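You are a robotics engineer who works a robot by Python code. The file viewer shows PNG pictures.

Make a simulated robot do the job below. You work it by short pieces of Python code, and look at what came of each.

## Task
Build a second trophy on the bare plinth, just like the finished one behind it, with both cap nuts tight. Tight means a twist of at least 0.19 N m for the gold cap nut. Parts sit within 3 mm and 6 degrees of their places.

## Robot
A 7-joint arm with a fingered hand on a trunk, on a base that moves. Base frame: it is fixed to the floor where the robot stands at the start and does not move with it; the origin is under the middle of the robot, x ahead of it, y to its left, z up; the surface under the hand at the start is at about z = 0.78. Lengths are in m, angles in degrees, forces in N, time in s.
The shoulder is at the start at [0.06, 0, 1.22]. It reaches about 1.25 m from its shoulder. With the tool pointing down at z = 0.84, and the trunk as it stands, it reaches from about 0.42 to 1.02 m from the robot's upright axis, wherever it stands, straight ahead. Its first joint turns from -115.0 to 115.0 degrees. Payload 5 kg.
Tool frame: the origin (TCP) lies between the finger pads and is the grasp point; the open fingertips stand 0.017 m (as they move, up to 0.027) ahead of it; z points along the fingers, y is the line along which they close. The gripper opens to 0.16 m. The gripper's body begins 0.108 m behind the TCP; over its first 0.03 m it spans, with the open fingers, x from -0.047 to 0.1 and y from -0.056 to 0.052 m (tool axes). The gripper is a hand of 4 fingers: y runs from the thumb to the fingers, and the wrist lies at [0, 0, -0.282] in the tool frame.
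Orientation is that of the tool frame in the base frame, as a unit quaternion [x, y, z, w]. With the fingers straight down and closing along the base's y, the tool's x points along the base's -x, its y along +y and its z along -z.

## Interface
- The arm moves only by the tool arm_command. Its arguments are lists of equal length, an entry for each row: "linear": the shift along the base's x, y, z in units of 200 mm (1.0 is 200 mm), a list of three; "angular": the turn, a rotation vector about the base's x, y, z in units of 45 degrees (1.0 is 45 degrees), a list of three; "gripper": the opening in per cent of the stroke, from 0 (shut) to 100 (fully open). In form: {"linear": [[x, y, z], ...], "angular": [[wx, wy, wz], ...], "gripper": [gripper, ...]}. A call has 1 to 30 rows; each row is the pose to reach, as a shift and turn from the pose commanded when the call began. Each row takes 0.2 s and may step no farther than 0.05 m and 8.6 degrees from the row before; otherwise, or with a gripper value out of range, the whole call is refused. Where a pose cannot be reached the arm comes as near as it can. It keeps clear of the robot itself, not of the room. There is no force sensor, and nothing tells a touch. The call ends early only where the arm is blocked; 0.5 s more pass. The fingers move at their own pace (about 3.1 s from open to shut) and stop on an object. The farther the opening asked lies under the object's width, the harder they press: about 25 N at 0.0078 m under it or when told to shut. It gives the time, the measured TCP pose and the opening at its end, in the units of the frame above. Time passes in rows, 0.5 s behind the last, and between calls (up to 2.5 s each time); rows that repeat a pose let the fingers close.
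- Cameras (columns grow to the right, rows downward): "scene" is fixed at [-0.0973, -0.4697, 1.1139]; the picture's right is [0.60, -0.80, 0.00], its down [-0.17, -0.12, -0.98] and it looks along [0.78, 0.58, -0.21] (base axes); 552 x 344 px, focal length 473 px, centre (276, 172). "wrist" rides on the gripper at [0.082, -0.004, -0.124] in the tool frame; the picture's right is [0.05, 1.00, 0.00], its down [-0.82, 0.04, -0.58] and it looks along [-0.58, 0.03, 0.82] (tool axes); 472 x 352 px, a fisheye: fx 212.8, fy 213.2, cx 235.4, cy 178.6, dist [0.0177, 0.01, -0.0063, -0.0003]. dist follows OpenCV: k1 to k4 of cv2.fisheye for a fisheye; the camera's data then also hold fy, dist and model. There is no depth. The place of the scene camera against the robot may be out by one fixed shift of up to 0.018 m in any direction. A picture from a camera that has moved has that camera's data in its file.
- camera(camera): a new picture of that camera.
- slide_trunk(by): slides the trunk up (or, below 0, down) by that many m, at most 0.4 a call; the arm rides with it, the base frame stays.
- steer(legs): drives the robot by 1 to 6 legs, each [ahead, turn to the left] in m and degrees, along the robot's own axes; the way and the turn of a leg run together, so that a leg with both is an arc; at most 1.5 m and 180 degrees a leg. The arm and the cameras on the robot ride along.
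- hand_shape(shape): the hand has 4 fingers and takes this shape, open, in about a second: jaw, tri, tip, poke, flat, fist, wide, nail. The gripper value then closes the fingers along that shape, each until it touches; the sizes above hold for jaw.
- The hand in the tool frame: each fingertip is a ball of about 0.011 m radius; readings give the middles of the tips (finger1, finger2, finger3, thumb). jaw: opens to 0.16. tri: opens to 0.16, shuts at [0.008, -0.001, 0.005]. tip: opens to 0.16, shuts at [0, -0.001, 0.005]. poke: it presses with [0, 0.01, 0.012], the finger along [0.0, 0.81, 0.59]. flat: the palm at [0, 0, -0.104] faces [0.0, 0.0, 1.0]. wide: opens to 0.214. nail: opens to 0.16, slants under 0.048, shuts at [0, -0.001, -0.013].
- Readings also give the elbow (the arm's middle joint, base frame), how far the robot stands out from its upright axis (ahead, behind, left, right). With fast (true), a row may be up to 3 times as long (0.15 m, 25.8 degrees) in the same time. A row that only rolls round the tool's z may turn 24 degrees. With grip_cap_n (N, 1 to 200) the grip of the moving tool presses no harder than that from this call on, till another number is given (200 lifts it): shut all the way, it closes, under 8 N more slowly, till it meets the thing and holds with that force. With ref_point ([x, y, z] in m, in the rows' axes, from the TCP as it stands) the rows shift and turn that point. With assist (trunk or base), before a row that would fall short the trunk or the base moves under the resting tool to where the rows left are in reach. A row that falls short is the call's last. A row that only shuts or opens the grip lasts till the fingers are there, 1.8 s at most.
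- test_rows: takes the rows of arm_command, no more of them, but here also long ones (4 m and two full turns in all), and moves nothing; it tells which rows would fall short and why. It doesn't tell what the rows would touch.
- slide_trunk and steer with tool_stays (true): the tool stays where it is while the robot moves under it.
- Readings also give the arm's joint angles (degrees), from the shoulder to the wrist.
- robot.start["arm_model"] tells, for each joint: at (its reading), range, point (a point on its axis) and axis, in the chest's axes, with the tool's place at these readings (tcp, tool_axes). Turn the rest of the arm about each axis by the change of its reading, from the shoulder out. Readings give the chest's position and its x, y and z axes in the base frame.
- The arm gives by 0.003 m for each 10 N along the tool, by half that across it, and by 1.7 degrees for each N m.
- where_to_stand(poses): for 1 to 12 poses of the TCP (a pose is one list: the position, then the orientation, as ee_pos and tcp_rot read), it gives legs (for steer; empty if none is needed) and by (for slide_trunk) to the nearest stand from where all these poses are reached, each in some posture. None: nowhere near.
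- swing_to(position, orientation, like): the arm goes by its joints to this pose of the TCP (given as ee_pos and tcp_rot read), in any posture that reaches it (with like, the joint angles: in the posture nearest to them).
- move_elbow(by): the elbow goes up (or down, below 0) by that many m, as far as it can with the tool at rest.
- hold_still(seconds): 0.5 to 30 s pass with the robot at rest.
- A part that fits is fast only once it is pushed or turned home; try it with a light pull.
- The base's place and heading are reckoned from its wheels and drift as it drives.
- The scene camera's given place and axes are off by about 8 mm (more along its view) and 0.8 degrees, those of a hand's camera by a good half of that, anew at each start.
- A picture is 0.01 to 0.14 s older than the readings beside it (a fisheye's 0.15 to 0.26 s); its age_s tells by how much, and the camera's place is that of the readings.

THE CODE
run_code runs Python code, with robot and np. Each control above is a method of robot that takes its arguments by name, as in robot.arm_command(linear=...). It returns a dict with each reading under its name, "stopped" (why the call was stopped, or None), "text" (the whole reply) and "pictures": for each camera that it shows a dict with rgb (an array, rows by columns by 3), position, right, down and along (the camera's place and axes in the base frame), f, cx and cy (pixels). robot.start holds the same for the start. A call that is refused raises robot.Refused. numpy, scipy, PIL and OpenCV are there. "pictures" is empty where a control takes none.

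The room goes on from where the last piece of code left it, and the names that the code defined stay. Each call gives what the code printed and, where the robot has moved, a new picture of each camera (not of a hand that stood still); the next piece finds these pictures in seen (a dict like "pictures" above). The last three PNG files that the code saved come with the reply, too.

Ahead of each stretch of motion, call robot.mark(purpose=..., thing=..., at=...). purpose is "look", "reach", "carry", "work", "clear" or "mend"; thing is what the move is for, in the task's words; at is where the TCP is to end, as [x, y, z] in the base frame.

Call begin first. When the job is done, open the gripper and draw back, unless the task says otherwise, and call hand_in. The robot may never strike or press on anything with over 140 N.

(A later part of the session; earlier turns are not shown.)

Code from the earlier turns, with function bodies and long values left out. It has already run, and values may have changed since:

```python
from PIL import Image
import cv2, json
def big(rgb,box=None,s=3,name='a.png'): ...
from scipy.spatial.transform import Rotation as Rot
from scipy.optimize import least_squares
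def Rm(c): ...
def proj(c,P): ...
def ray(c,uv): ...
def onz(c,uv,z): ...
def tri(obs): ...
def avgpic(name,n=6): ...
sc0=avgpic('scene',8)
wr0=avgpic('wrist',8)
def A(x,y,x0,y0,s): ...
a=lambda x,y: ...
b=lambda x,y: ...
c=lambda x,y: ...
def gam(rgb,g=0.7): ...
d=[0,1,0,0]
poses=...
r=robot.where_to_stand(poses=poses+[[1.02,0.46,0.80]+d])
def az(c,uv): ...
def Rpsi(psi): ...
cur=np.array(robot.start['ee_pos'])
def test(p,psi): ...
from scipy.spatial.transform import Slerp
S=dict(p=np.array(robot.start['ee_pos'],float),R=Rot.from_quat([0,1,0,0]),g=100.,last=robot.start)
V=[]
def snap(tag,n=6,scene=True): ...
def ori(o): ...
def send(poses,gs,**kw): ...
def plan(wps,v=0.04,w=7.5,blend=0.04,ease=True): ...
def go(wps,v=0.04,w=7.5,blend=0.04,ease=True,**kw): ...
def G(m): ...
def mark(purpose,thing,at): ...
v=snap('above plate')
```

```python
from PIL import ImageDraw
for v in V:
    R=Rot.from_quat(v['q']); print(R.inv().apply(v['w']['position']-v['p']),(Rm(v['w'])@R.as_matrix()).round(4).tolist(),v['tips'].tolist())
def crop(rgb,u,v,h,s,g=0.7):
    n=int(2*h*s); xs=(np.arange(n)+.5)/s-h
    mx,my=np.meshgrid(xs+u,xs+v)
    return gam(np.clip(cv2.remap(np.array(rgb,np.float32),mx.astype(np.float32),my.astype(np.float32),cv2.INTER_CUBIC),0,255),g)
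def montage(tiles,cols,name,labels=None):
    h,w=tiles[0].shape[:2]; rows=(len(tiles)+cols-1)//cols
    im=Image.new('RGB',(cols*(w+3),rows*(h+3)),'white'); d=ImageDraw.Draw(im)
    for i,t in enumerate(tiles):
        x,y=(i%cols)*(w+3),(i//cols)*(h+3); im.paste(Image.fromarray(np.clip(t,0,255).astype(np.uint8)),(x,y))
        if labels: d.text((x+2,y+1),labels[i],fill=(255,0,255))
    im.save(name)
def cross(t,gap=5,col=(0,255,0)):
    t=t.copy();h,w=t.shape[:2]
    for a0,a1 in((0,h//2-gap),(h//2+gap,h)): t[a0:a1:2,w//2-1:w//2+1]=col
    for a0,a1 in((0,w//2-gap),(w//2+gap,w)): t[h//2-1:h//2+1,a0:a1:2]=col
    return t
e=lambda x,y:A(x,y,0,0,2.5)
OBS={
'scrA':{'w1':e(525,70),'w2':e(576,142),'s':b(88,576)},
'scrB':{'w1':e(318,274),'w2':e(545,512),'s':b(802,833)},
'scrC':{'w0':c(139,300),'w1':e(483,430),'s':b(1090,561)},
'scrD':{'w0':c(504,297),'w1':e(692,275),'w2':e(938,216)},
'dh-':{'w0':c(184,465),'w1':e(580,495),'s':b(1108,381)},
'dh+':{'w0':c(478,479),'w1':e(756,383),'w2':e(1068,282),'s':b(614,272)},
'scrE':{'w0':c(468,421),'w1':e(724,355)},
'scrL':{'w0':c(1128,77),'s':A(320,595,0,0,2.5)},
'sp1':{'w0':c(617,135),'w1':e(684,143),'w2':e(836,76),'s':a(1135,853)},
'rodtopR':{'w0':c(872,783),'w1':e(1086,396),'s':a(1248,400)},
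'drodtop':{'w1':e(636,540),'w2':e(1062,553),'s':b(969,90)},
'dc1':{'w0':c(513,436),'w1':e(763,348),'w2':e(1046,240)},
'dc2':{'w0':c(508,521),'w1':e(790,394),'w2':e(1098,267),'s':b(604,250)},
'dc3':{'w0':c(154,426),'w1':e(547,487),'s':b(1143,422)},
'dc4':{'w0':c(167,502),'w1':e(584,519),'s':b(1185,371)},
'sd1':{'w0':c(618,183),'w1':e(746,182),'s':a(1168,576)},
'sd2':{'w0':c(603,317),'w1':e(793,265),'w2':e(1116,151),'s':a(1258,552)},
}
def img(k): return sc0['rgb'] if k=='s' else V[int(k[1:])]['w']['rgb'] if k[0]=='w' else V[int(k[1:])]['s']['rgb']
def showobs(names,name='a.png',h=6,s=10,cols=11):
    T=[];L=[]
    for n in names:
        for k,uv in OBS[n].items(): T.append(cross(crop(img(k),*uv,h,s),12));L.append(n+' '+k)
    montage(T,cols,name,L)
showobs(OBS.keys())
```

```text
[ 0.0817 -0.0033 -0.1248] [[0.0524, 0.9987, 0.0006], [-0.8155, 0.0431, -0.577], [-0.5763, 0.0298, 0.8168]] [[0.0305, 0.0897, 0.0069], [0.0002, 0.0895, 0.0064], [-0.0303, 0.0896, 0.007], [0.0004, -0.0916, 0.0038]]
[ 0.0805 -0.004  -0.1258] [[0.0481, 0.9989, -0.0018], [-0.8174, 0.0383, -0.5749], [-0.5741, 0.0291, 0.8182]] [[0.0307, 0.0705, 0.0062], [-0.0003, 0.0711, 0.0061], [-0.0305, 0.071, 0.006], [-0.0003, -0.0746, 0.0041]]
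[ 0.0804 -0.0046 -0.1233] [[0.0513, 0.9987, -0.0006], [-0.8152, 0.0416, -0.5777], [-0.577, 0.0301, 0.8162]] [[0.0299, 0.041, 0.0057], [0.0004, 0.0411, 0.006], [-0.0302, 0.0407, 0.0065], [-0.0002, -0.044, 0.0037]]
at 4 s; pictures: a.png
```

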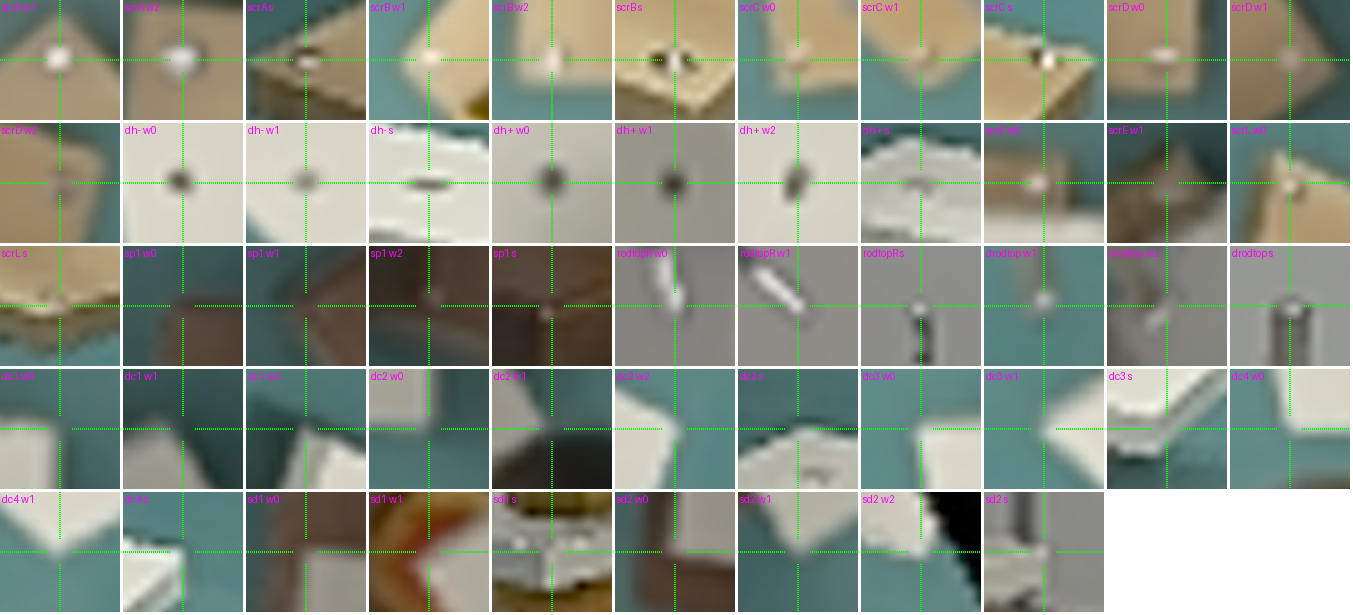

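```python
r=robot.camera(camera='wrist'); print(r.keys()); print(r['text']); print(S['last']['text'])
print({k:v for k,v in r['pictures']['wrist'].items() if k!='rgb'})
print({k:v for k,v in S['last']['pictures']['wrist'].items() if k!='rgb'})
for v in V:
    R=v['cR']; print(R.inv().apply(v['w']['position']-v['cp']),(Rm(v['w'])@R.as_matrix()).round(4).tolist())
```

```text
dict_keys(['stopped', 'text', 'taken', 'pictures'])
taken
time: 3.8
ee_pos: [0.4588, -0.088, 0.9504]
tcp_rot: [0.708, 0.707, 0.002, -0.002]
opening: 0.0618
shape: jaw
fingertips: [[0.0299, 0.041, 0.0057], [0.0004, 0.0411, 0.006], [-0.0302, 0.0407, 0.0065], [-0.0002, -0.044, 0.0037]]
joint angles: [10.7, 23.1, -2.3, 140.5, 4.1, 16.4, -16.6]
elbow: [0.2913, -0.0463, 1.659]
joints allow a turn about the tool's z of: [250.0, -230.0]
trunk travel left (down, up): [-0.575, 0.415]
robot x, y, heading: [0.0022, -0.0003, -0.2]
stands out: [0.54, 0.31, 0.35, 0.35]
chest position: [0.0001, -0.0, 1.2219]
chest axes: [[1.0, 0.0, -0.0001], [0.0, 1.0, 0.0], [0.0001, 0.0, 1.0]]
{'position': array([ 0.4543, -0.0083,  1.0742]), 'right': array([0.9988, 0.0499, 0.0009]), 'down': array([ 0.0404, -0.8185,  0.5731]), 'along': array([ 0.0293, -0.5724, -0.8194]), 'f': 212.8, 'cx': 235.4, 'cy': 178.6, 'fy': 213.2, 'dist': array([ 0.0177,  0.01  , -0.0063, -0.0003]), 'model': 'fisheye', 'age_s': 0.156}
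Traceback (most recent call last):
  File "code7", line 4, in <module>
    print({k:v for k,v in S['last']['pictures']['wrist'].items() if k!='rgb'})
                          ~~~~~~~~~~~~~~~~~~~~~^^^^^^^^^
KeyError: 'wrist'
at 4 s; pictures: none, as the robot has not moved
```

```python
def adj(c,x):
    """perturb camera in its own frame: x[:3] shift, x[3:] rotvec"""
    R=Rm(c); R=Rot.from_matrix(R.T).as_matrix().T
    d=dict(c); d['position']=c['position']+x[:3]@R
    R2=Rot.from_rotvec(x[3:]).as_matrix().T@R
    d['right'],d['down'],d['along']=R2; return d
CAL=dict(he=np.zeros(6),sc=np.zeros(6),dv={},P={})
def cam(k,C=None):
    C=C or CAL
    if k[0]=='s': return adj(sc0,C['sc'])
    return adj(adj(V[int(k[1:])]['w'],C['he']),C['dv'].get(k,np.zeros(6)))
def ba(OBS,sp=0.0006,sr=0.15,sig=0.35,verbose=True,extra=None):
    names=[n for n in OBS if len(OBS[n])>1]; ks=sorted({k for n in names for k in OBS[n] if k[0]=='w'})
    P0=[CAL['P'][n] if n in CAL['P'] else tri([(cam(k),uv) for k,uv in OBS[n].items()])[0] for n in names]
    x0=np.r_[CAL['he'],CAL['sc'],np.concatenate([CAL['dv'].get(k,np.zeros(6)) for k in ks]),np.ravel(P0)]
    byk={}
    for i,n in enumerate(names):
        for k,uv in OBS[n].items(): byk.setdefault(k,[]).append((i,uv))
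    def unpack(x): return dict(he=x[:6],sc=x[6:12],dv={k:x[12+6*i:18+6*i] for i,k in enumerate(ks)},P=dict(zip(names,x[12+6*len(ks):].reshape(-1,3))))
    def res(x):
        C=unpack(x); PP=x[12+6*len(ks):].reshape(-1,3); out=[]
        for k,l in byk.items():
            r=((proj(cam(k,C),PP[[i for i,_ in l]])-np.array([uv for _,uv in l]))/sig).ravel()
            out.append(np.sign(r)*np.sqrt(4*np.log1p(r*r/4)))
        out+= [C['he']/np.r_[[.004]*3,[np.radians(.5)]*3],C['sc']/np.r_[[.012]*3,[np.radians(.8)]*3]]
        out+=[d/np.r_[[sp]*3,[np.radians(sr)]*3] for d in C['dv'].values()]
        if extra: out.append(extra(C))
        return np.concatenate(out)
    s=least_squares(res,x0,x_scale=0.001); C=unpack(s.x)
    CAL['he']=C['he'];CAL['sc']=C['sc'];CAL['dv'].update(C['dv']);CAL['P'].update(C['P'])
    sd=np.sqrt(np.diag(np.linalg.inv(s.jac.T@s.jac))); U=np.r_[[1000]*3,[180/np.pi]*3]
    print('cost',s.cost*2,'dof',len(s.fun)-len(x0)); print('he',(C['he']*U).round(2),'sd',(sd[:6]*U).round(2));print('sc',(C['sc']*U).round(2),'sd',(sd[6:12]*U).round(2))
    if verbose:
        for k in ks: print(k,(C['dv'][k]*U).round(2))
        for i,n in enumerate(names): print(n,C['P'][n],(sd[12+6*len(ks)+3*i:][:3]*1000).round(1),{k:(proj(cam(k),C['P'][n])[0]-uv).round(1).tolist() for k,uv in OBS[n].items()})
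del OBS['sp1'],OBS['dc1']['w2']
ba(OBS)
```

```text
cost 38.41644531029136 dof 48
he [ 2.58 -0.55  0.08 -0.    0.59  0.31] sd [1.27 2.54 3.24 0.22 0.26 0.33]
sc [ -0.34   1.6  -22.89   0.87   0.11   0.41] sd [5.68 6.17 5.87 0.35 0.38 0.23]
w0 [-0.01 -0.23  0.15  0.08 -0.1   0.07]
w1 [ 0.12  0.14  0.08 -0.07  0.19 -0.06]
w2 [-0.05  0.07 -0.23 -0.01 -0.03  0.02]
scrA [ 0.4543 -0.0198  0.7812] [1.4 1.6 4.8] {'w1': [-0.2, -0.2], 'w2': [0.1, -0.2], 's': [0.2, 0.0]}
scrB [ 0.4407 -0.2725  0.7808] [2.7 3.  4.7] {'w1': [0.4, 0.2], 'w2': [-0.2, 0.2], 's': [-0.1, 0.1]}
scrC [ 0.6627 -0.2842  0.7799] [3.1 3.2 4.8] {'w0': [0.0, -0.2], 'w1': [0.2, -0.2], 's': [0.2, -0.1]}
scrD [ 0.6751 -0.0306  0.7821] [2.3 1.9 5.4] {'w0': [-0.1, -0.1], 'w1': [0.6, 0.0], 'w2': [-0.1, 0.1]}
dh- [ 0.7774 -0.2564  0.8034] [3.4 3.3 4.9] {'w0': [-0.1, -0.0], 'w1': [0.1, -0.1], 's': [0.0, -0.0]}
dh+ [ 0.7877 -0.0451  0.8054] [2.9 2.4 5.1] {'w0': [0.0, -0.1], 'w1': [0.2, 0.1], 'w2': [-0.1, 0.1], 's': [-0.1, 0.0]}
scrE [ 0.7584 -0.0551  0.7781] [4.  2.6 8.2] {'w0': [-0.0, 0.0], 'w1': [0.0, -0.0]}
scrL [0.4727 0.3532 0.7834] [2.5 2.4 5.6] {'w0': [-0.2, 0.1], 's': [-0.2, -0.1]}
rodtopR [0.925  0.2122 0.9304] [5.4 4.  5.7] {'w0': [-0.0, -0.0], 'w1': [0.0, 0.0], 's': [-0.0, 0.0]}
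drodtop [ 0.7814 -0.1958  0.9076] [3.1 2.9 4.5] {'w1': [-0.1, 0.3], 'w2': [0.0, -0.0], 's': [-0.2, 0.2]}
dc1 [ 0.7523 -0.0205  0.8204] [3.6 2.3 7.2] {'w0': [0.0, -0.0], 'w1': [-0.0, 0.0]}
dc2 [ 0.8181 -0.0265  0.8048] [3.2 2.5 5.2] {'w0': [-0.0, 0.1], 'w1': [-0.8, -0.4], 'w2': [0.3, -0.3], 's': [0.5, -0.1]}
dc3 [ 0.7486 -0.2767  0.8003] [3.4 3.3 4.8] {'w0': [-0.1, 0.0], 'w1': [0.0, 0.1], 's': [-0.1, 0.1]}
dc4 [ 0.8056 -0.2771  0.8035] [3.7 3.5 4.9] {'w0': [0.2, -0.0], 'w1': [-0.1, 0.1], 's': [0.0, -0.0]}
sd1 [0.6007 0.0329 0.9175] [1.4 1.3 4.4] {'w0': [0.2, 0.0], 'w1': [-0.2, 1.2], 's': [-0.4, -0.0]}
sd2 [0.6591 0.0292 0.917 ] [1.7 1.5 4.4] {'w0': [-0.1, 0.1], 'w1': [0.1, -0.5], 'w2': [-0.0, 0.1], 's': [0.1, -0.0]}
at 4 s; pictures: none, as the robot has not moved
```

```python
HE0=dict(p=np.array([0.0815,-0.0037,-0.1243]))
def toolpose(v):
    """tool pose from the picture's camera pose"""
    Rct=Rot.from_matrix(np.array([[0.0506,0.9987,-0.0006],[-0.816,0.041,-0.5766],[-0.5758,0.0297,0.817]]).T)
    R=Rot.from_matrix(Rm(v['w']).T)*Rct.inv(); return v['w']['position']-R.apply(HE0['p']),R
def ballpts(c,P,r,n=48):
    d=P-c['position'];L=np.linalg.norm(d);d/=L;u=np.cross(d,[0.3,0.1,1]);u/=np.linalg.norm(u);w=np.cross(d,u);t=np.linspace(0,2*np.pi,n)
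    rr=r*np.sqrt(1-(r/L)**2); return P-d*r*r/L+rr*(np.outer(np.cos(t),u)+np.outer(np.sin(t),w))
def overlay(c,rgb,polys,ctr,h,s,g=0.7,col=(0,255,0),dots=False):
    t=np.ascontiguousarray(crop(rgb,ctr[0],ctr[1],h,s,g).astype(np.uint8))
    for i,pl in enumerate(polys):
        cc=col
        if isinstance(pl,tuple): pl,cc=pl
        q=(proj(c,pl)-np.array(ctr)+h)*s-.5
        if dots or len(q)==1:
            for z in q: cv2.circle(t,(int(z[0]*16),int(z[1]*16)),18,cc,-1,cv2.LINE_AA,4)
        else: cv2.polylines(t,[np.int32(q*16)],False,cc,1,cv2.LINE_AA,4)
    return t
T=[]
for i in range(3):
    v=V[i];p,R=toolpose(v);print(p,(R*v['cR'].inv()).as_rotvec(degrees=True),(p-v['cp'])*1000);c_=cam('w%d'%i)
    for tp in v['tips']:
        P=p+R.apply(tp);T.append(overlay(c_,v['w']['rgb'],[ballpts(c_,P,0.011,24)],proj(c_,P)[0],30,5,0.5,dots=True))
montage(T,4,'a.png')
T=[]
for i in range(3):
    v=V[i];p,R=toolpose(v);c_=cam('s')
    T.append(overlay(c_,v['s']['rgb'],[ballpts(c_,p+R.apply(tp),0.011,16) for tp in v['tips']],proj(c_,p)[0],60,4,0.5,dots=True))
montage(T,3,'b.png')
```

```text
[0.6756 0.029  1.1159] [-0.066  -0.0344  0.1024] [-0.132   0.4025  0.5447]
[ 0.5707 -0.0696  1.1007] [-0.2735 -0.0357 -0.0684] [0.6568 0.4225 0.7018]
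[ 0.4579 -0.0893  0.9496] [ 0.2427 -0.003  -0.0408] [ 1.9486  0.7247 -0.444 ]
at 4 s; pictures: a.png, b.png
```

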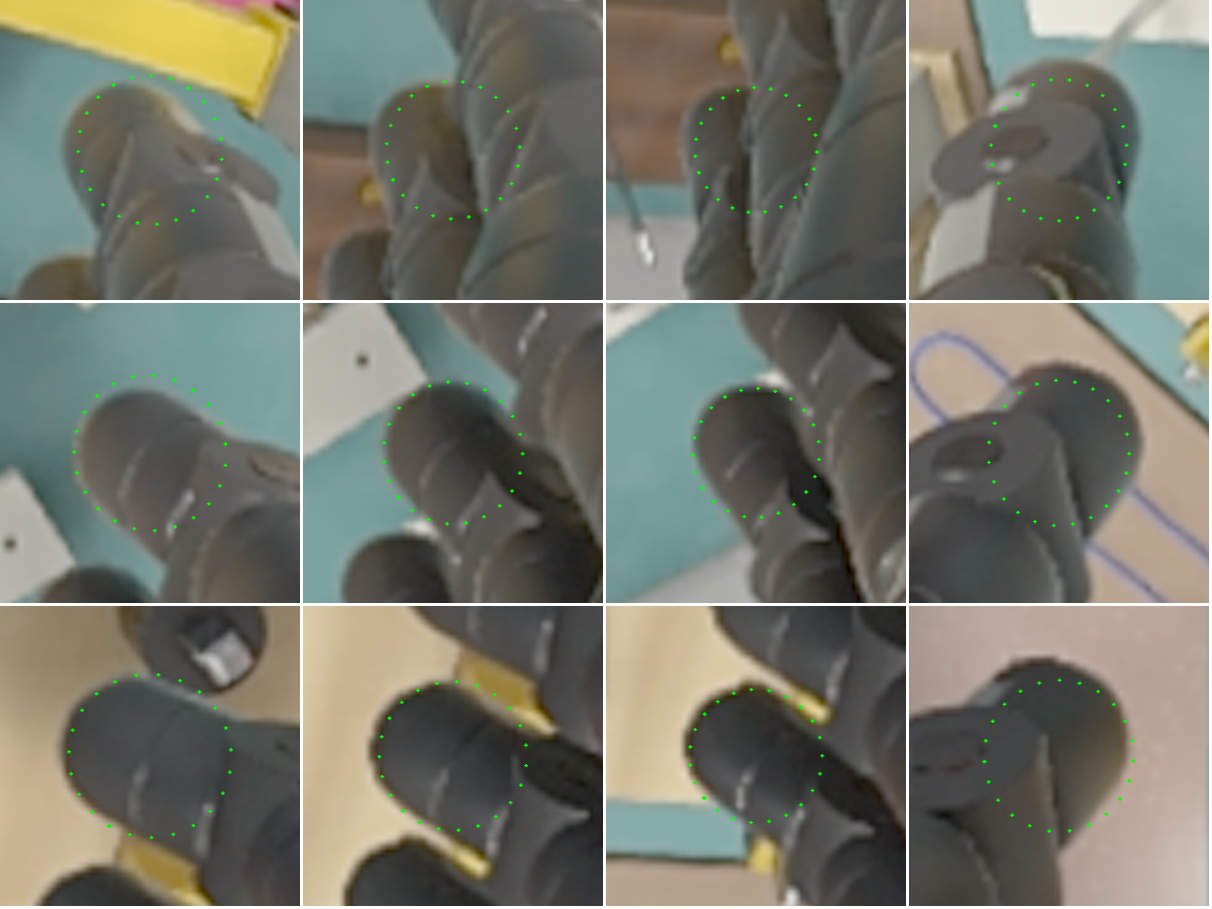

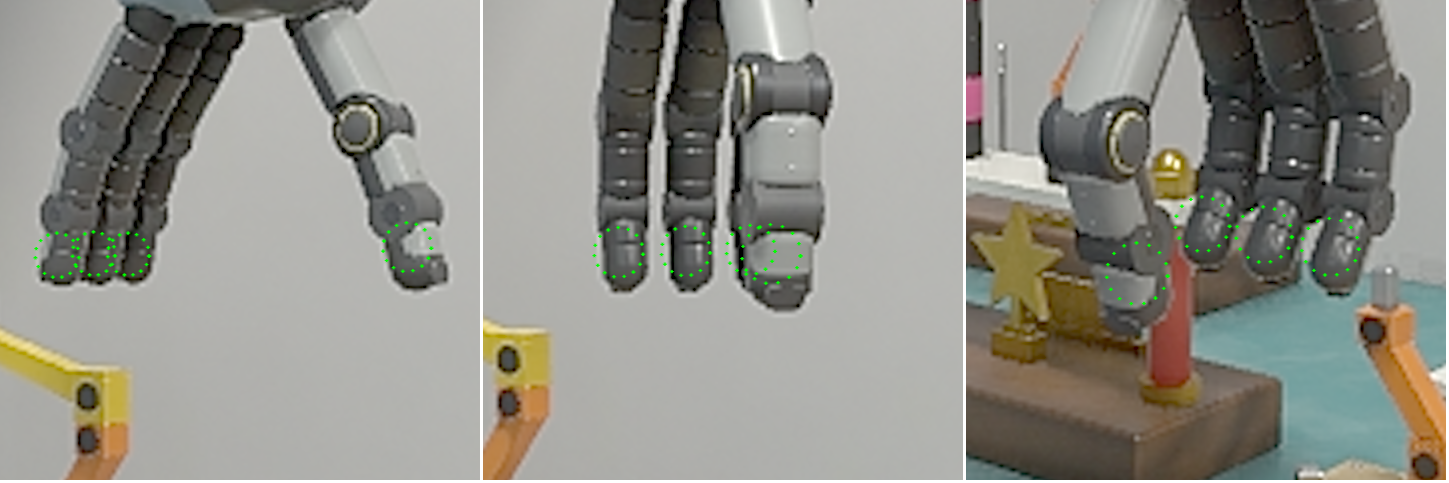

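```python
def zoom(k,ctr,h,s,g=0.7,polys=(),dots=False):
    """crop with tick labels in source pixels"""
    c_=cam(k)
    if len(ctr)==3: ctr=proj(c_,ctr)[0]
    ctr=np.round(ctr)
    t=overlay(c_,img(k),polys,ctr,h,s,g,dots=dots); im=Image.fromarray(t); d=ImageDraw.Draw(im)
    step=5 if s>=8 else 10 if s>=4 else 20
    for ax in (0,1):
        for u in range(int(ctr[ax]-h)+1,int(ctr[ax]+h)):
            if u%step==0:
                q=(u-ctr[ax]+h)*s-.5
                if ax==0: d.line([(q,0),(q,6)],fill='cyan'); d.text((q-8,7),str(u),fill='cyan')
                else: d.line([(0,q),(6,q)],fill='cyan'); d.text((8,q-5),str(u),fill='cyan')
    d.text((2*h*s-110,2*h*s-12),f"{k} c={ctr[0]:.0f},{ctr[1]:.0f} s={s}",fill='magenta')
    ZS.append((k,ctr,h,s))
    return np.array(im)
ZS=[]
def show(tiles,cols,name='a.png'):
    global LAY
    montage(tiles,cols,name); LAY[name]=(ZS[-len(tiles):],cols,tiles[0].shape[0]+3)
LAY={}
def px(x,y,name='a.png'):
    """montage pixel -> (view key, source uv)"""
    zs,cols,w=LAY[name]; k,ctr,h,s=zs[int(y//w)*cols+int(x//w)]
    return k,(ctr[0]-h+(x%w+.5)/s,ctr[1]-h+(y%w+.5)/s)
def T3(*pts,name='a.png'):
    o=[px(x,y,name) for x,y in pts]; P,r=tri([(cam(k),uv) for k,uv in o]); return P,np.array(r).tolist()
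def Z(pt,z,name='a.png'):
    k,uv=px(*pt,name); return onz(cam(k),uv,z)
show([zoom(k,(0.465,-0.08,0.80),45,5) for k in('s','w1','w2')]+[zoom(k,(0.46,-0.225,0.82),45,5) for k in('s','w1','w2')],3)
show([zoom(k,(0.92,0.31,0.82),45,7) for k in('s','w1')],3,'b.png')
```

```text
at 4 s; pictures: a.png, b.png
```

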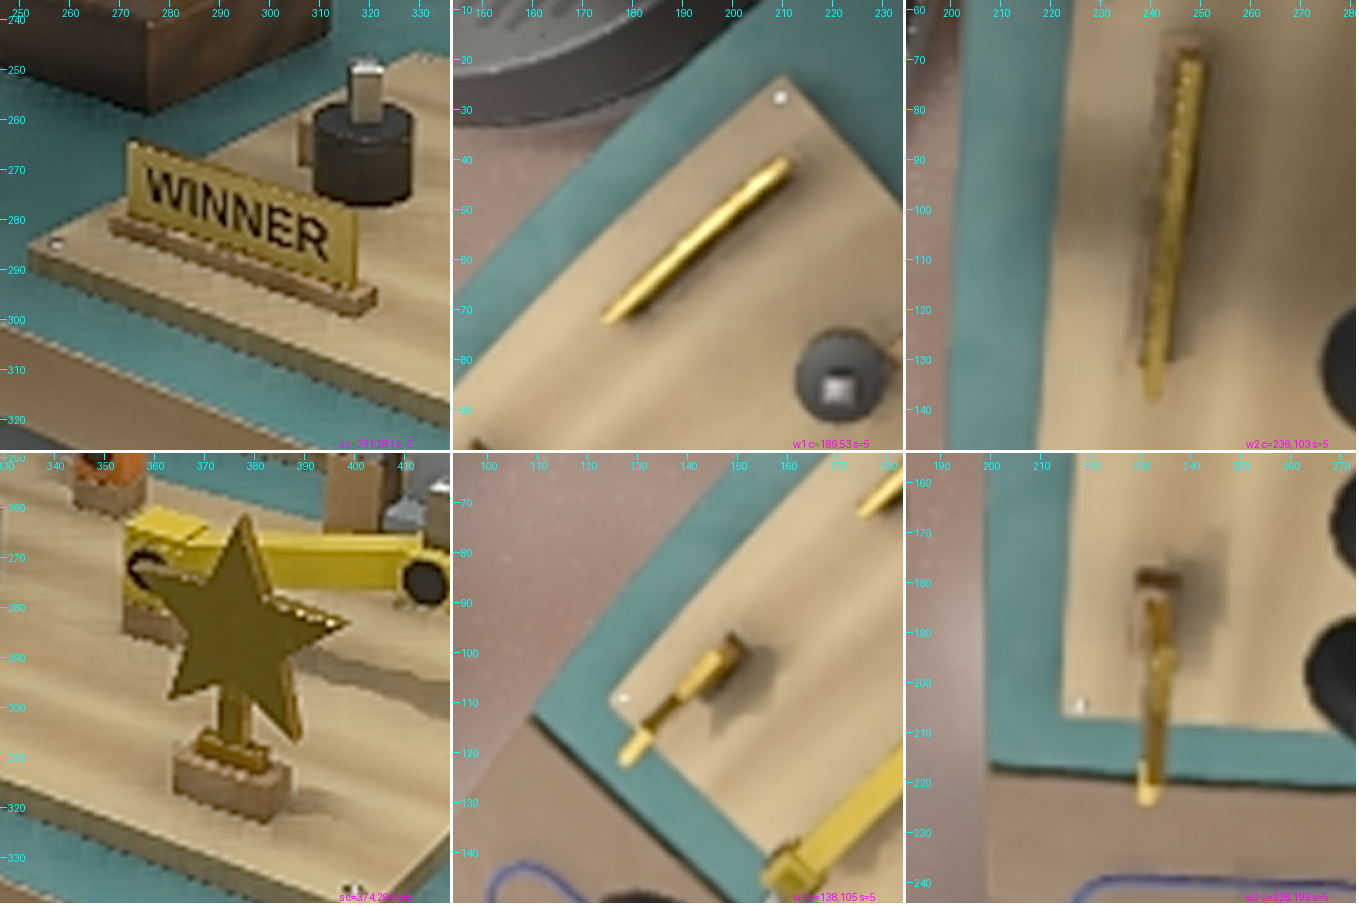

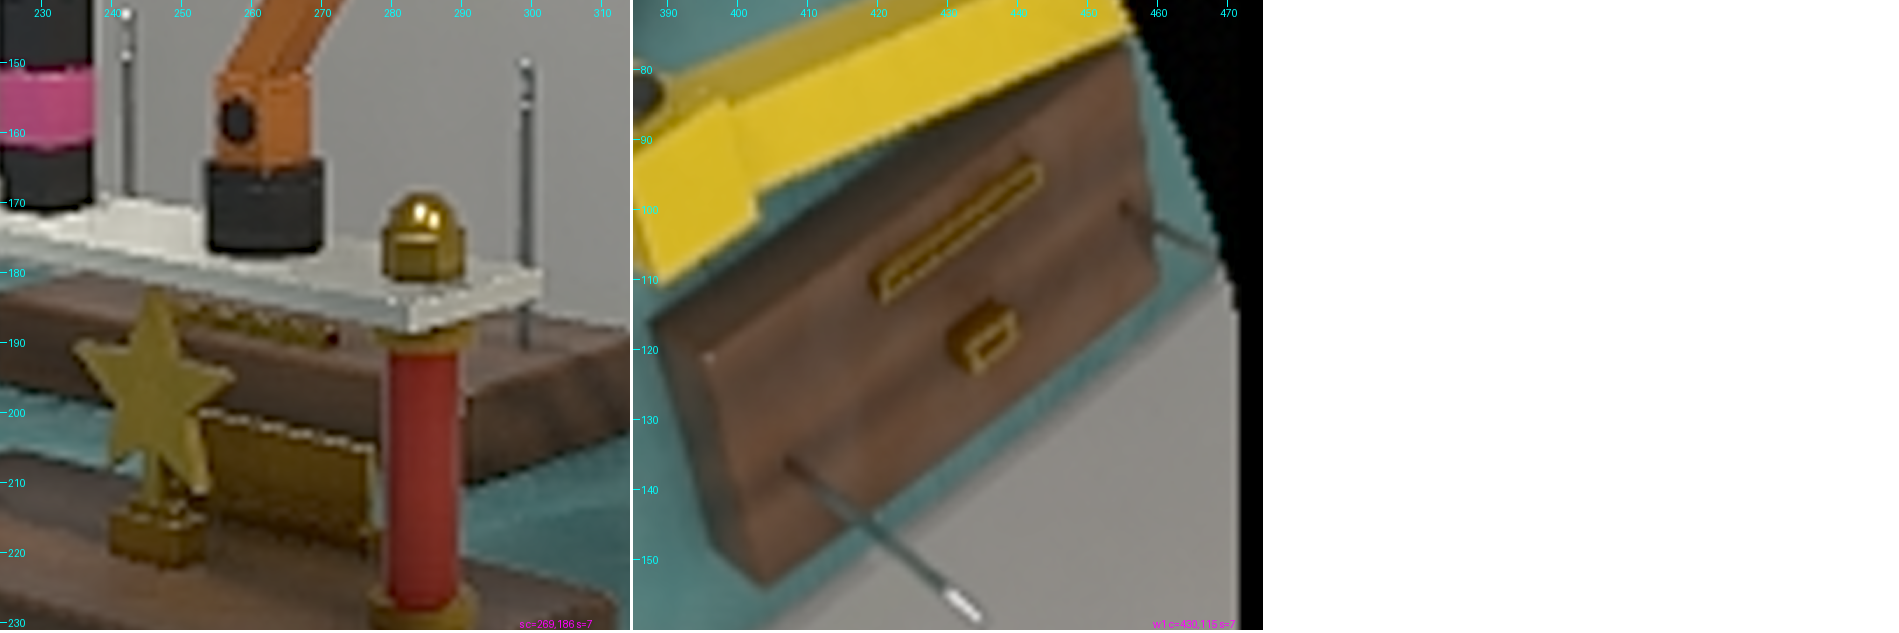

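```python
print('plate top +y',T3((131,143),(783,165),(1188,70)))
print('plate top -y',T3((357,211),(607,320),(1153,398)))
print('plate low +y', Z((131,217),0.786), 'low -y',Z((354,290),0.786))
print('holder',Z((356,319),0.78),Z((378,303),0.78),Z((110,232),0.78))
print('star tip',T3((244,516),(626,760),(1148,797)))
print('star -y arm',T3((346,622),(626,762),(1148,798)))
print('star +y arm',T3((132,568),(683,688),(1163,660)))
B='b.png'
print('rodR base',T3((526,350),(790,463),name=B),'rodR top',T3((526,62),(978,618),name=B))
print('plinth corner',T3((467,394),(710,357),name=B))
print('slot end',T3((334,332),(884,296),name=B))
for p in [(790,463),(1124,208),(710,357),(766,586),(1158,275),(1128,48)]: print(p,Z(p,0.81,B))
for p in [(884,296),(1036,174)]: print(p,Z(p,0.817,B))
for p in [(976,360),(1012,324)]: print(p,Z(p,0.823,B))
```

```text
plate top +y (array([ 0.4765, -0.0357,  0.8129]), [[0.7, 0.0], [-0.4, -0.6], [0.6, -0.5]])
plate top -y (array([ 0.4728, -0.1239,  0.8128]), [[-0.4, 0.1], [0.1, 0.1], [0.0, 0.4]])
plate low +y [ 0.4769 -0.0336  0.786 ] low -y [ 0.4739 -0.1232  0.786 ]
holder [ 0.4678 -0.1278  0.78  ] [ 0.4812 -0.1276  0.78  ] [ 0.4739 -0.027   0.78  ]
star tip (array([ 0.4663, -0.2314,  0.8686]), [[3.5, -0.7], [1.1, -4.1], [0.8, 2.2]])
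star -y arm (array([ 0.4665, -0.2567,  0.8423]), [[-0.1, 0.3], [0.1, -0.3], [0.3, 0.6]])
star +y arm (array([ 0.466 , -0.2006,  0.8466]), [[5.2, -1.3], [3.0, -4.9], [-1.6, 3.0]])
rodR base (array([0.9357, 0.2192, 0.8135]), [[-0.1, 0.0], [-0.0, 0.1]]) rodR top (array([0.928 , 0.2139, 0.9291]), [[0.0, -0.0], [0.0, -0.1]])
plinth corner (array([0.8695, 0.2004, 0.8123]), [[0.2, -0.0], [0.1, -0.2]])
slot end (array([0.89  , 0.2781, 0.8217]), [[0.1, 0.0], [0.1, -0.1]])
(790, 463) [0.9391 0.2214 0.81  ]
(1124, 208) [0.9503 0.435  0.81  ]
(710, 357) [0.872  0.2012 0.81  ]
(766, 586) [0.9867 0.195  0.81  ]
(1158, 275) [0.996  0.4528 0.81  ]
(1128, 48) [0.8853 0.4571 0.81  ]
(884, 296) [0.8946 0.2812 0.817 ]
(1036, 174) [0.8966 0.376  0.817 ]
(976, 360) [0.9462 0.3165 0.823 ]
(1012, 324) [0.9439 0.3402 0.823 ]
at 4 s; pictures: none, as the robot has not moved
```

```python
YAW=-2.9
def O(psi,t=0.,pitch=0.): return Rpsi(psi)*Rot.from_euler('x',t,degrees=True)*Rot.from_euler('y',pitch,degrees=True)
S['off']=np.array([0.0015,0.0006,0.0])
def C(p): return np.array(p,float)-S['off']
def snap(tag,n=6,scene=True):
    robot.camera(camera='wrist')
    rs=[robot.camera(camera='wrist')['pictures']['wrist'] for _ in range(n)]
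    w=dict(rs[-1]); w['rgb']=np.mean([r['rgb'].astype(np.float32) for r in rs],0)
    r=S['last']
    v=dict(tag=tag,w=w,p=np.array(r['ee_pos']),q=np.array(r['tcp_rot']),cp=S['p'].copy(),cR=S['R'],tips=np.array(r['fingertips']),op=r['opening'],j=r['joint angles'],base=r['robot x, y, heading'],g=S['g'])
    if scene: v['s']=avgpic('scene',3); v['s']['rgb']=v['s']['rgb'].astype(np.float32)
    V.append(v); p,R=toolpose(v); v['tp'],v['tR']=p,R
    print(f"V{len(V)-1} {tag}: tp={p} cam-cmd={((p-S['p'])*1000).round(1)} read-cmd={((v['p']-S['p'])*1000).round(1)} dR={(R*S['R'].inv()).as_rotvec(degrees=True).round(2)} op={v['op']} J={v['j']}\n   tips={(v['tips']*1000).round(1).tolist()}")
    return v
for v in V: v['tp'],v['tR']=toolpose(v)
Rg=O(-90+YAW,-4.4)
gp=np.array([0.4748,-0.0795,0.805]); tcp=gp-Rg.apply([0,0,0.005])
def tr(wps,**kw):
    ps,gs=plan(wps,**kw); ps=ps[::max(1,len(ps)//28+1)]+[ps[-1]]
    return robot.test_rows(linear=[list(map(float,(p-S['p'])/0.2)) for p,R in ps],angular=[list(map(float,(R*S['R'].inv()).as_rotvec(degrees=True)/45)) for p,R in ps],gripper=[50]*len(ps))['text'].split('\n')[0]
wps=[(C(tcp+[0,0,0.05]),Rg,G(0.028)),(C(tcp),Rg,G(0.024))]
t=tr(wps); print(t)
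if t.startswith('every'):
    mark('reach','WINNER plate',tcp)
    go(wps,v=0.03)
    v=snap('at plate')
    show([zoom('w3',(235,170),90,4,0.6),zoom('s3',(0.475,-0.08,0.81),45,8,0.6)],2)
```

```text
every row is in reach
V3 at plate: tp=[ 0.4722 -0.0783  0.8095] cam-cmd=[-0.7  1.8 -0.4] read-cmd=[-1.   2.7 -0.1] dR=[-0.1   0.27  0.07] op=0.0259 J=[13.0, 43.4, 2.0, 138.9, 6.2, -6.4, -14.9]
   tips=[[30.1, 22.0, 5.5], [0.2, 22.4, 6.0], [-29.7, 21.4, 5.3], [0.1, -23.1, 2.7]]
at 6 s; pictures: scene, wrist, a.png
```

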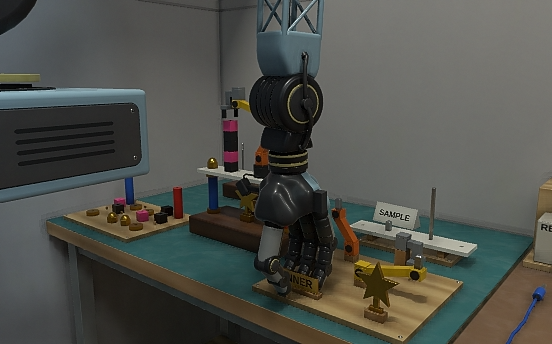

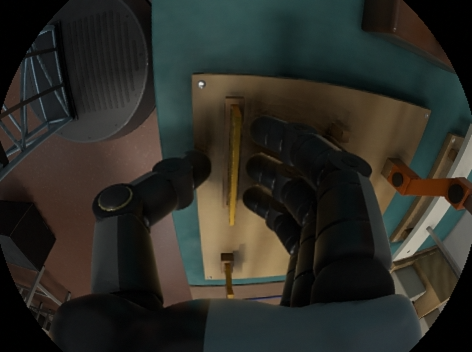

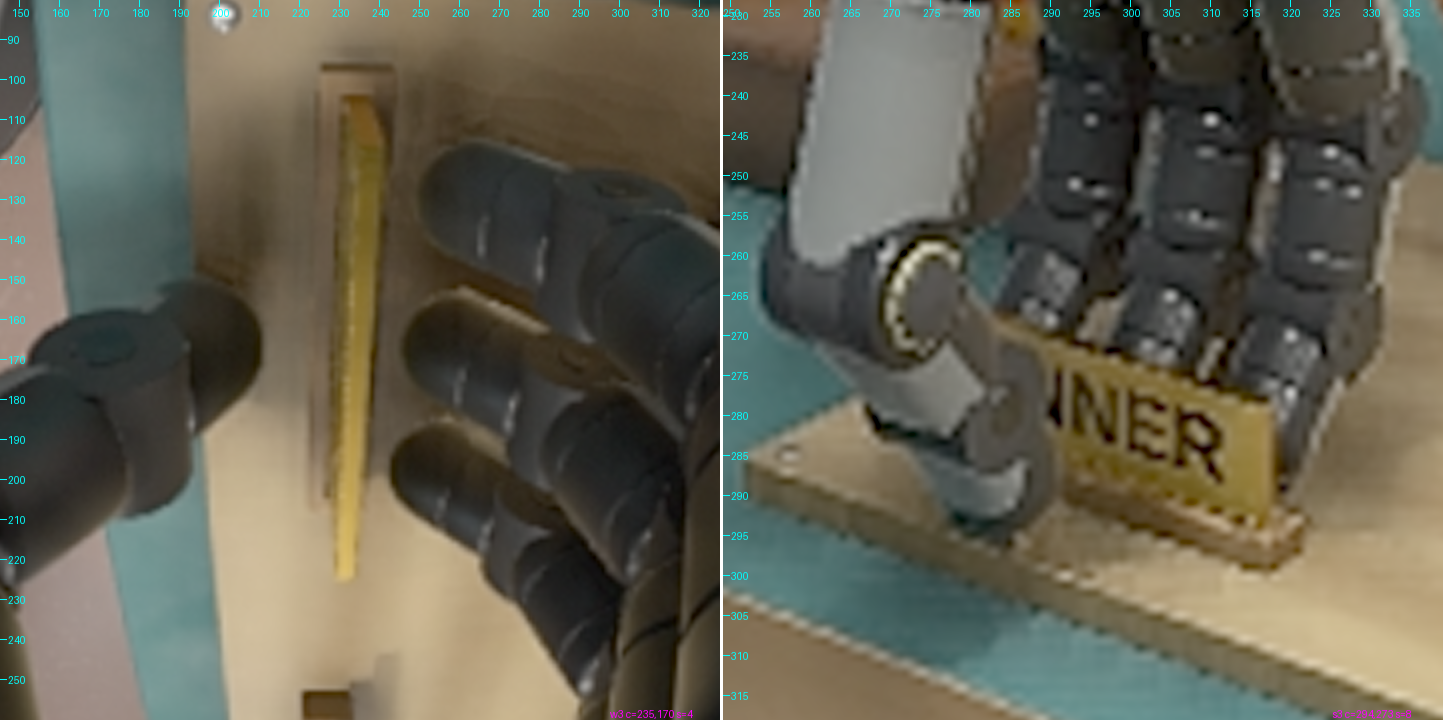

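```python
OBS['pl+']={'s':(271.9,264.6),'w1':(210.0,41.0),'w2':(247.5,72.0),'w3':px(371,140)[1]}
OBS['pl-']={'s':(317.4,278.2),'w1':(174.8,72.2),'w2':(240.5,137.8),'w3':px(346,579)[1]}
OBS['pl+b']={'w3':px(354,96)[1],'s':(271.7,279.3)}
OBS['scrA']['w3']=px(224,15)[1]
for n in ['scrB','scrD']: OBS[n]['w3']=tuple(proj(cam('w3'),CAL['P'][n])[0])
showobs(['pl+','pl-','pl+b','scrA','scrB','scrD'],h=8,s=8,cols=11)
print(OBS['scrB'],OBS['scrD'])
```

```text
{'w1': (126.9, 109.3), 'w2': (217.7, 204.5), 's': (400.0, 336.2), 'w3': (np.float64(208.056379225418), np.float64(275.722221274398))} {'w0': (203.64285714285714, 84.5), 'w1': (276.5, 109.7), 'w2': (374.9, 86.1), 'w3': (np.float64(423.7073351276913), np.float64(112.37927297338328))}
at 6 s; pictures: a.png
```

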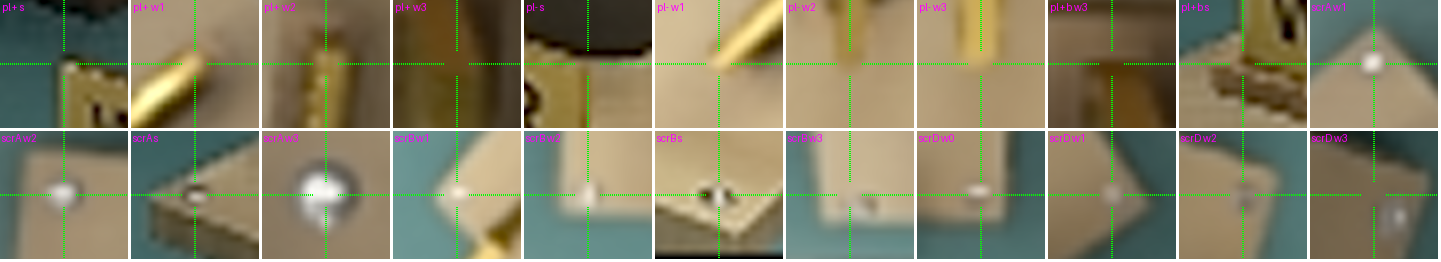

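```python
OBS['scrB']['w3']=(209.5,277.0); OBS['scrD']['w3']=(426.1,115.3); OBS['scrA']['w3']=(OBS['scrA']['w3'][0]+.1,OBS['scrA']['w3'][1]+.2)
del OBS['pl+']['w2']
def flat(C):
    z=np.array([C['P'][n][2] for n in('scrA','scrB','scrC','scrD')]); z2=np.array([C['P'][n][2] for n in('dh-','dh+','dc2','dc4')])
    return np.r_[(z-z.mean())/0.0002,(z2-z2.mean())/0.0004]
ba(OBS,extra=flat)
v=V[3]
for n in('pl+','pl-','pl+b'): print(n,v['tR'].inv().apply(CAL['P'][n]-v['tp']))
```

```text
cost 60.48997076337608 dof 71
he [ 3.13 -1.28 -0.87 -0.25  0.51  0.28] sd [0.99 2.31 3.13 0.15 0.25 0.31]
sc [ -1.83  -2.05 -15.75   0.78   0.23   0.16] sd [5.49 4.54 3.61 0.19 0.37 0.14]
w0 [-0.03 -0.36  0.19  0.13 -0.18  0.05]
w1 [ 0.19  0.12  0.16 -0.08  0.21 -0.02]
w2 [ 0.05  0.72 -0.4  -0.08  0.13  0.1 ]
w3 [-0.14 -0.51  0.03  0.01 -0.11 -0.11]
scrA [ 0.4553 -0.0206  0.7853] [1.2 1.2 3.9] {'w1': [-0.6, -0.1], 'w2': [-0.0, -0.1], 's': [0.3, -0.1], 'w3': [0.0, -0.1]}
scrB [ 0.4423 -0.2707  0.7853] [2.5 1.9 3.9] {'w1': [0.6, 0.3], 'w2': [-0.0, -0.1], 's': [-0.1, 0.2], 'w3': [-0.1, 0.3]}
scrC [ 0.6621 -0.2825  0.7853] [2.6 2.2 3.9] {'w0': [-0.1, -0.2], 'w1': [0.2, -0.2], 's': [0.2, -0.2]}
scrD [ 0.675  -0.0313  0.7853] [1.3 1.6 3.9] {'w0': [-0.2, -0.1], 'w1': [0.5, 0.1], 'w2': [-0.0, 0.1], 'w3': [-0.2, -0.1]}
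dh- [ 0.7758 -0.255   0.8086] [2.6 2.5 4. ] {'w0': [-0.1, -0.0], 'w1': [0.1, -0.1], 's': [0.0, -0.1]}
dh+ [ 0.7869 -0.0455  0.8087] [1.7 2.2 4. ] {'w0': [0.1, -0.1], 'w1': [0.1, 0.1], 'w2': [-0.0, 0.1], 's': [0.0, 0.2]}
scrE [ 0.7578 -0.0555  0.7819] [3.3 2.3 7.4] {'w0': [0.0, -0.0], 'w1': [-0.0, 0.0]}
scrL [0.4745 0.35   0.7852] [2.3 1.8 4.2] {'w0': [-0.4, 0.1], 's': [-0.3, -0.2]}
rodtopR [0.9244 0.2112 0.932 ] [3.4 3.4 4.3] {'w0': [0.0, -0.1], 'w1': [0.0, 0.1], 's': [-0.0, 0.0]}
drodtop [ 0.7798 -0.1945  0.9114] [2.3 2.4 3.9] {'w1': [-0.0, 0.2], 'w2': [0.0, 0.0], 's': [-0.1, 0.1]}
dc1 [ 0.7515 -0.0209  0.8239] [2.9 2.  6.5] {'w0': [0.1, -0.0], 'w1': [-0.0, 0.1]}
dc2 [ 0.8168 -0.027   0.8086] [1.8 2.3 4. ] {'w0': [-0.0, 0.0], 'w1': [-0.8, -0.4], 'w2': [0.4, -0.3], 's': [0.5, -0.1]}
dc3 [ 0.7474 -0.2752  0.8054] [2.7 2.5 4. ] {'w0': [-0.1, 0.0], 'w1': [0.0, 0.1], 's': [-0.1, 0.1]}
dc4 [ 0.8039 -0.2757  0.8086] [2.8 2.7 4. ] {'w0': [0.2, -0.1], 'w1': [-0.1, 0.1], 's': [0.0, -0.0]}
sd1 [0.6007 0.0325 0.9199] [1.  1.1 3.9] {'w0': [0.2, 0.0], 'w1': [-0.3, 1.2], 's': [-0.4, -0.0]}
sd2 [0.6586 0.0289 0.9192] [1.1 1.4 3.9] {'w0': [-0.0, 0.1], 'w1': [0.0, -0.6], 'w2': [0.1, 0.1], 's': [0.1, 0.1]}
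pl+ [ 0.4775 -0.0339  0.8161] [1.2 1.2 3.9] {'s': [0.1, 0.1], 'w1': [0.4, -1.2], 'w3': [-0.0, 0.1]}
pl- [ 0.4734 -0.1235  0.8172] [1.6 1.5 3.9] {'s': [-0.4, 0.0], 'w1': [-0.1, 0.1], 'w2': [-0.2, 0.4], 'w3': [0.2, -0.1]}
pl+b [ 0.4769 -0.0343  0.7907] [1.2 1.2 4. ] {'w3': [-0.1, -0.1], 's': [0.3, -0.1]}
pl+ [ 0.0445  0.0036 -0.0064]
pl- [-0.0452  0.004  -0.0073]
pl+b [0.0441 0.0011 0.0189]
at 6 s; pictures: none, as the robot has not moved
```

```python
mark('reach','WINNER plate',(0.4753,-0.0787,0.8095))
p1=S['p']+[0.003,-0.0003,0]
send([(p1,S['R']),(p1,S['R']),(p1,S['R'])],[G(0.018),G(0.012),0],grip_cap_n=20)
v=snap('plate gripped')
show([zoom('w4',(235,170),90,4,0.6),zoom('s4',(0.475,-0.08,0.81),45,8,0.6)],2)
```

```text
V4 plate gripped: tp=[ 0.4757 -0.0789  0.8101] cam-cmd=[-0.2  1.5  0.1] read-cmd=[-0.7  1.7 -0.1] dR=[-0.02  0.16  0.07] op=0.0097 J=[13.0, 43.5, 2.0, 138.6, 6.1, -6.2, -14.9]
   tips=[[30.3, 12.4, 4.9], [0.3, 13.5, 4.7], [-29.9, 12.8, 4.8], [0.6, -9.4, 0.2]]
at 7 s; pictures: scene, wrist, a.png
```

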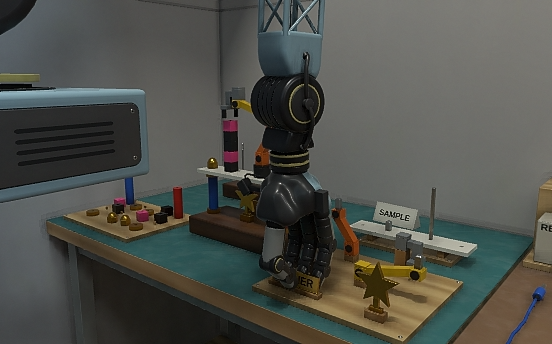

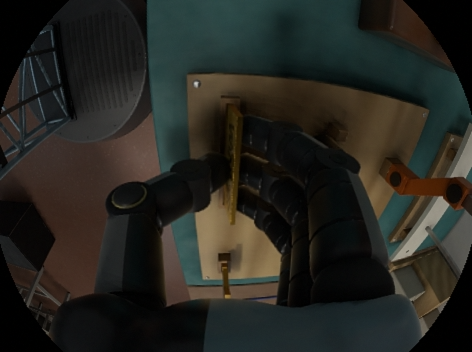

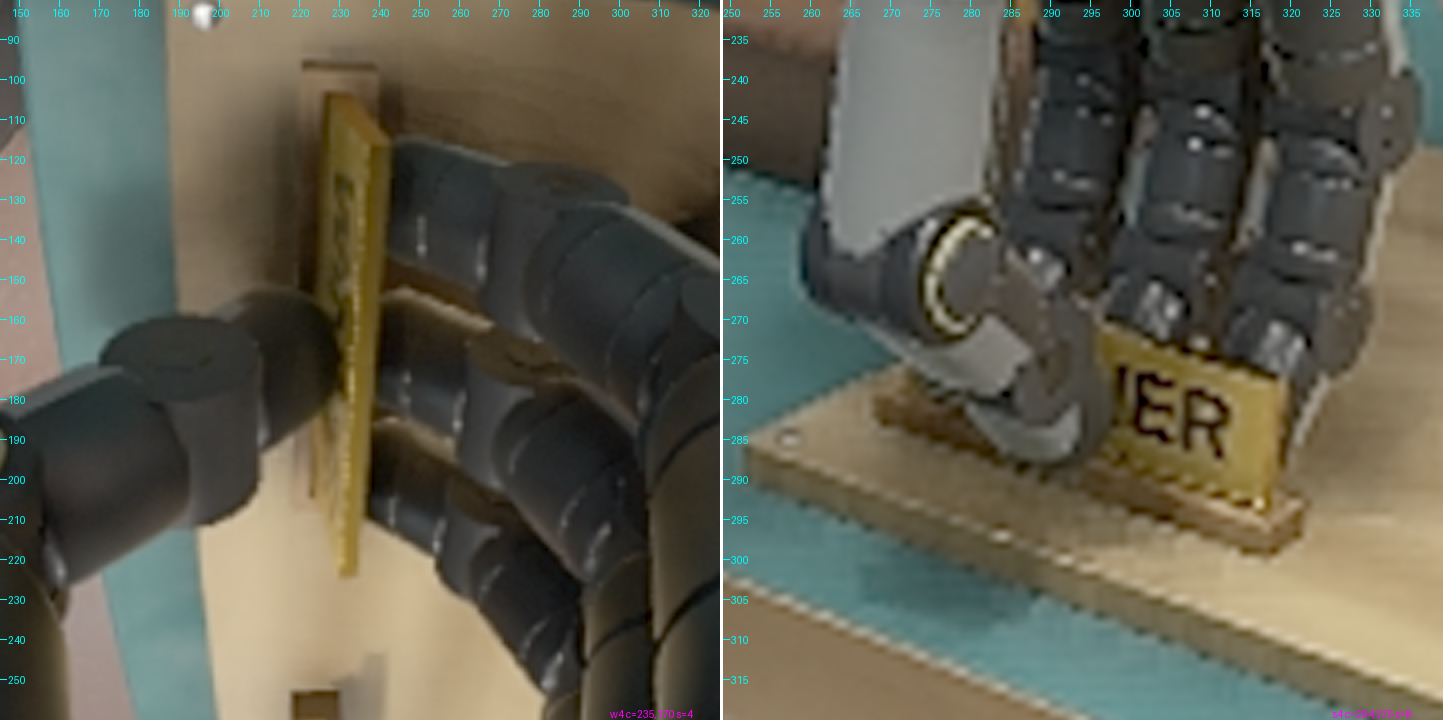

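```python
mark('carry','WINNER plate',(0.895,0.328,0.85))
p=S['p'].copy()
send([(p+[0,0,z],S['R']) for z in(0.004,0.012,0.025,0.05,0.08,0.10)],[0]*6)
v=snap('plate lifted')
show([zoom('w5',(235,170),90,4,0.6),zoom('s5',(0.475,-0.08,0.90),45,8,0.6)],2)
```

```text
V5 plate lifted: tp=[ 0.4722 -0.0784  0.9094] cam-cmd=[-3.7  2.  -0.6] read-cmd=[-3.5  2.9  0.1] dR=[0.07 0.26 0.11] op=0.0076 J=[11.3, 28.6, 0.2, 141.4, 6.0, 5.9, -14.3]
   tips=[[30.5, 12.4, 4.5], [0.1, 12.3, 5.0], [-29.3, 11.9, 4.8], [-0.1, -8.4, 0.9]]
at 9 s; pictures: scene, wrist, a.png
```

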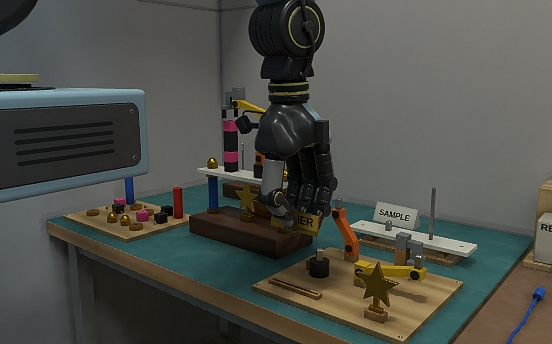

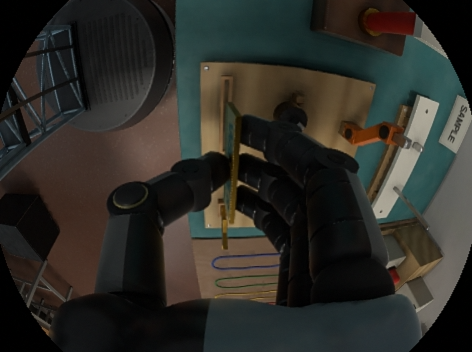

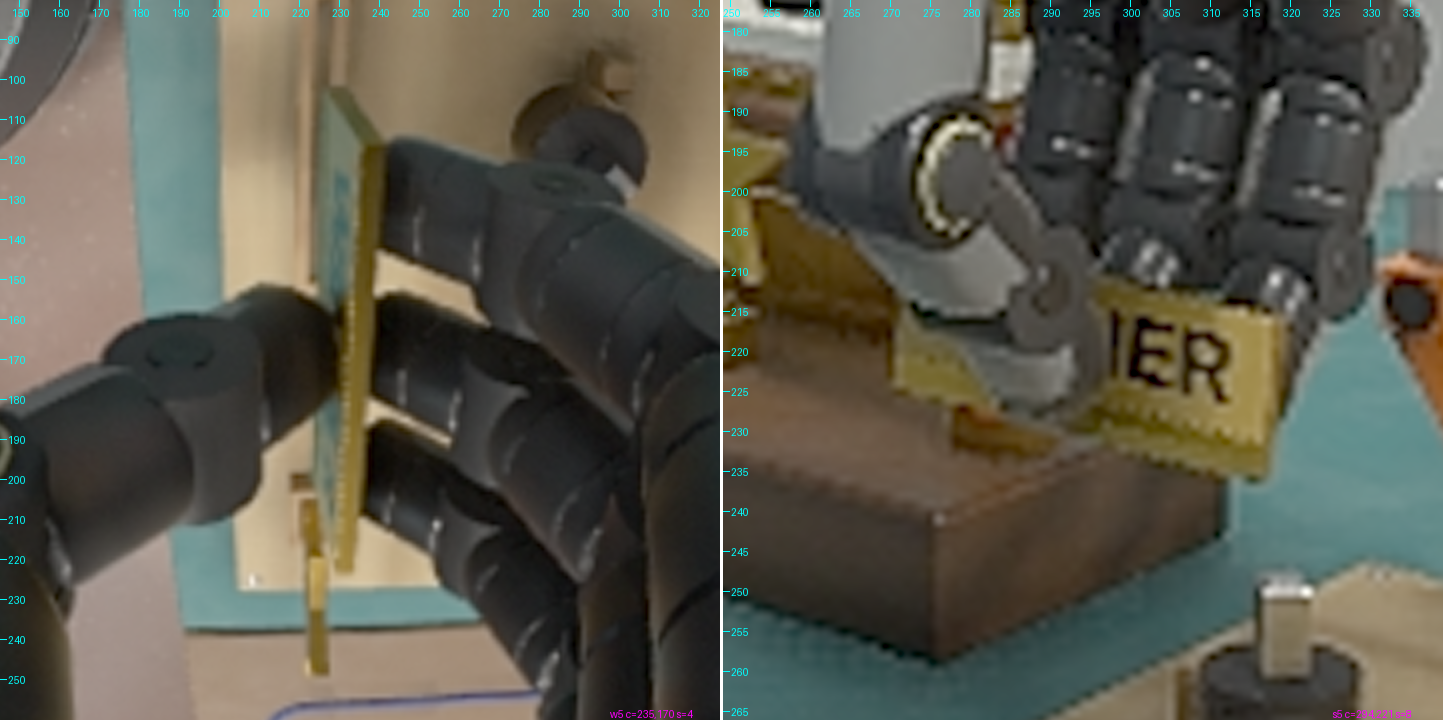

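```python
mark('carry','WINNER plate',(0.895,0.328,0.85))
go([((0.50,-0.08,0.99),None,None),((0.62,-0.07,1.01),None,None)])
v=snap('before drive')
r=robot.steer(legs=[[0.10,0]]); S['last']=r; print(r['text'])
b0=np.array(v['base']); b1=np.array(r['robot x, y, heading'])
dR=Rot.from_euler('z',b1[2]-b0[2],degrees=True)
S['p']=np.r_[b1[:2],0]+dR.apply(S['p']-np.r_[b0[:2],0]); S['R']=dR*S['R']
v=snap('after drive')
big(gam(V[6]['w']['rgb']),None,2.5,'a.png');big(gam(V[7]['w']['rgb']),None,2.5,'b.png')
```

```text
V6 before drive: tp=[ 0.6213 -0.0696  1.0094] cam-cmd=[ 1.3  0.4 -0.6] read-cmd=[0.1 1.3 0.7] dR=[0.05 0.39 0.22] op=0.0076 J=[4.3, 25.5, -3.5, 121.0, 3.9, 29.6, -7.8]
   tips=[[30.5, 12.4, 4.5], [0.1, 12.3, 5.0], [-29.3, 11.9, 4.8], [-0.1, -8.4, 0.9]]
time: 12.0
ee_pos: [0.7164, -0.0697, 1.0112]
tcp_rot: [0.724, 0.689, 0.026, 0.026]
opening: 0.0076
shape: jaw
fingertips: [[0.0305, 0.0124, 0.0045], [0.0001, 0.0123, 0.005], [-0.0293, 0.0119, 0.0048], [-0.0001, -0.0084, 0.0009]]
joint angles: [4.3, 25.5, -3.5, 121.1, 3.9, 29.4, -7.9]
elbow: [0.4118, -0.0237, 1.6498]
trunk travel left (down, up): [-0.575, 0.415]
robot x, y, heading: [0.0971, -0.0003, 0.1]
stands out: [0.683, 0.31, 0.35, 0.35]
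chest position: [0.0968, 0.0, 1.2196]
chest axes: [[1.0, 0.0006, 0.0013], [-0.0006, 1.0, -0.0001], [-0.0013, 0.0001, 1.0]]
V7 after drive: tp=[ 0.7159 -0.0697  1.0111] cam-cmd=[ 0.7 -2.9  1.1] read-cmd=[ 1.1 -2.9  1.2] dR=[ 0.02  0.1  -0.1 ] op=0.0076 J=[4.3, 25.5, -3.5, 121.1, 3.9, 29.4, -7.9]
   tips=[[30.5, 12.4, 4.5], [0.1, 12.3, 5.0], [-29.3, 11.9, 4.8], [-0.1, -8.4, 0.9]]
at 12 s; pictures: scene, wrist, a.png, b.png
```

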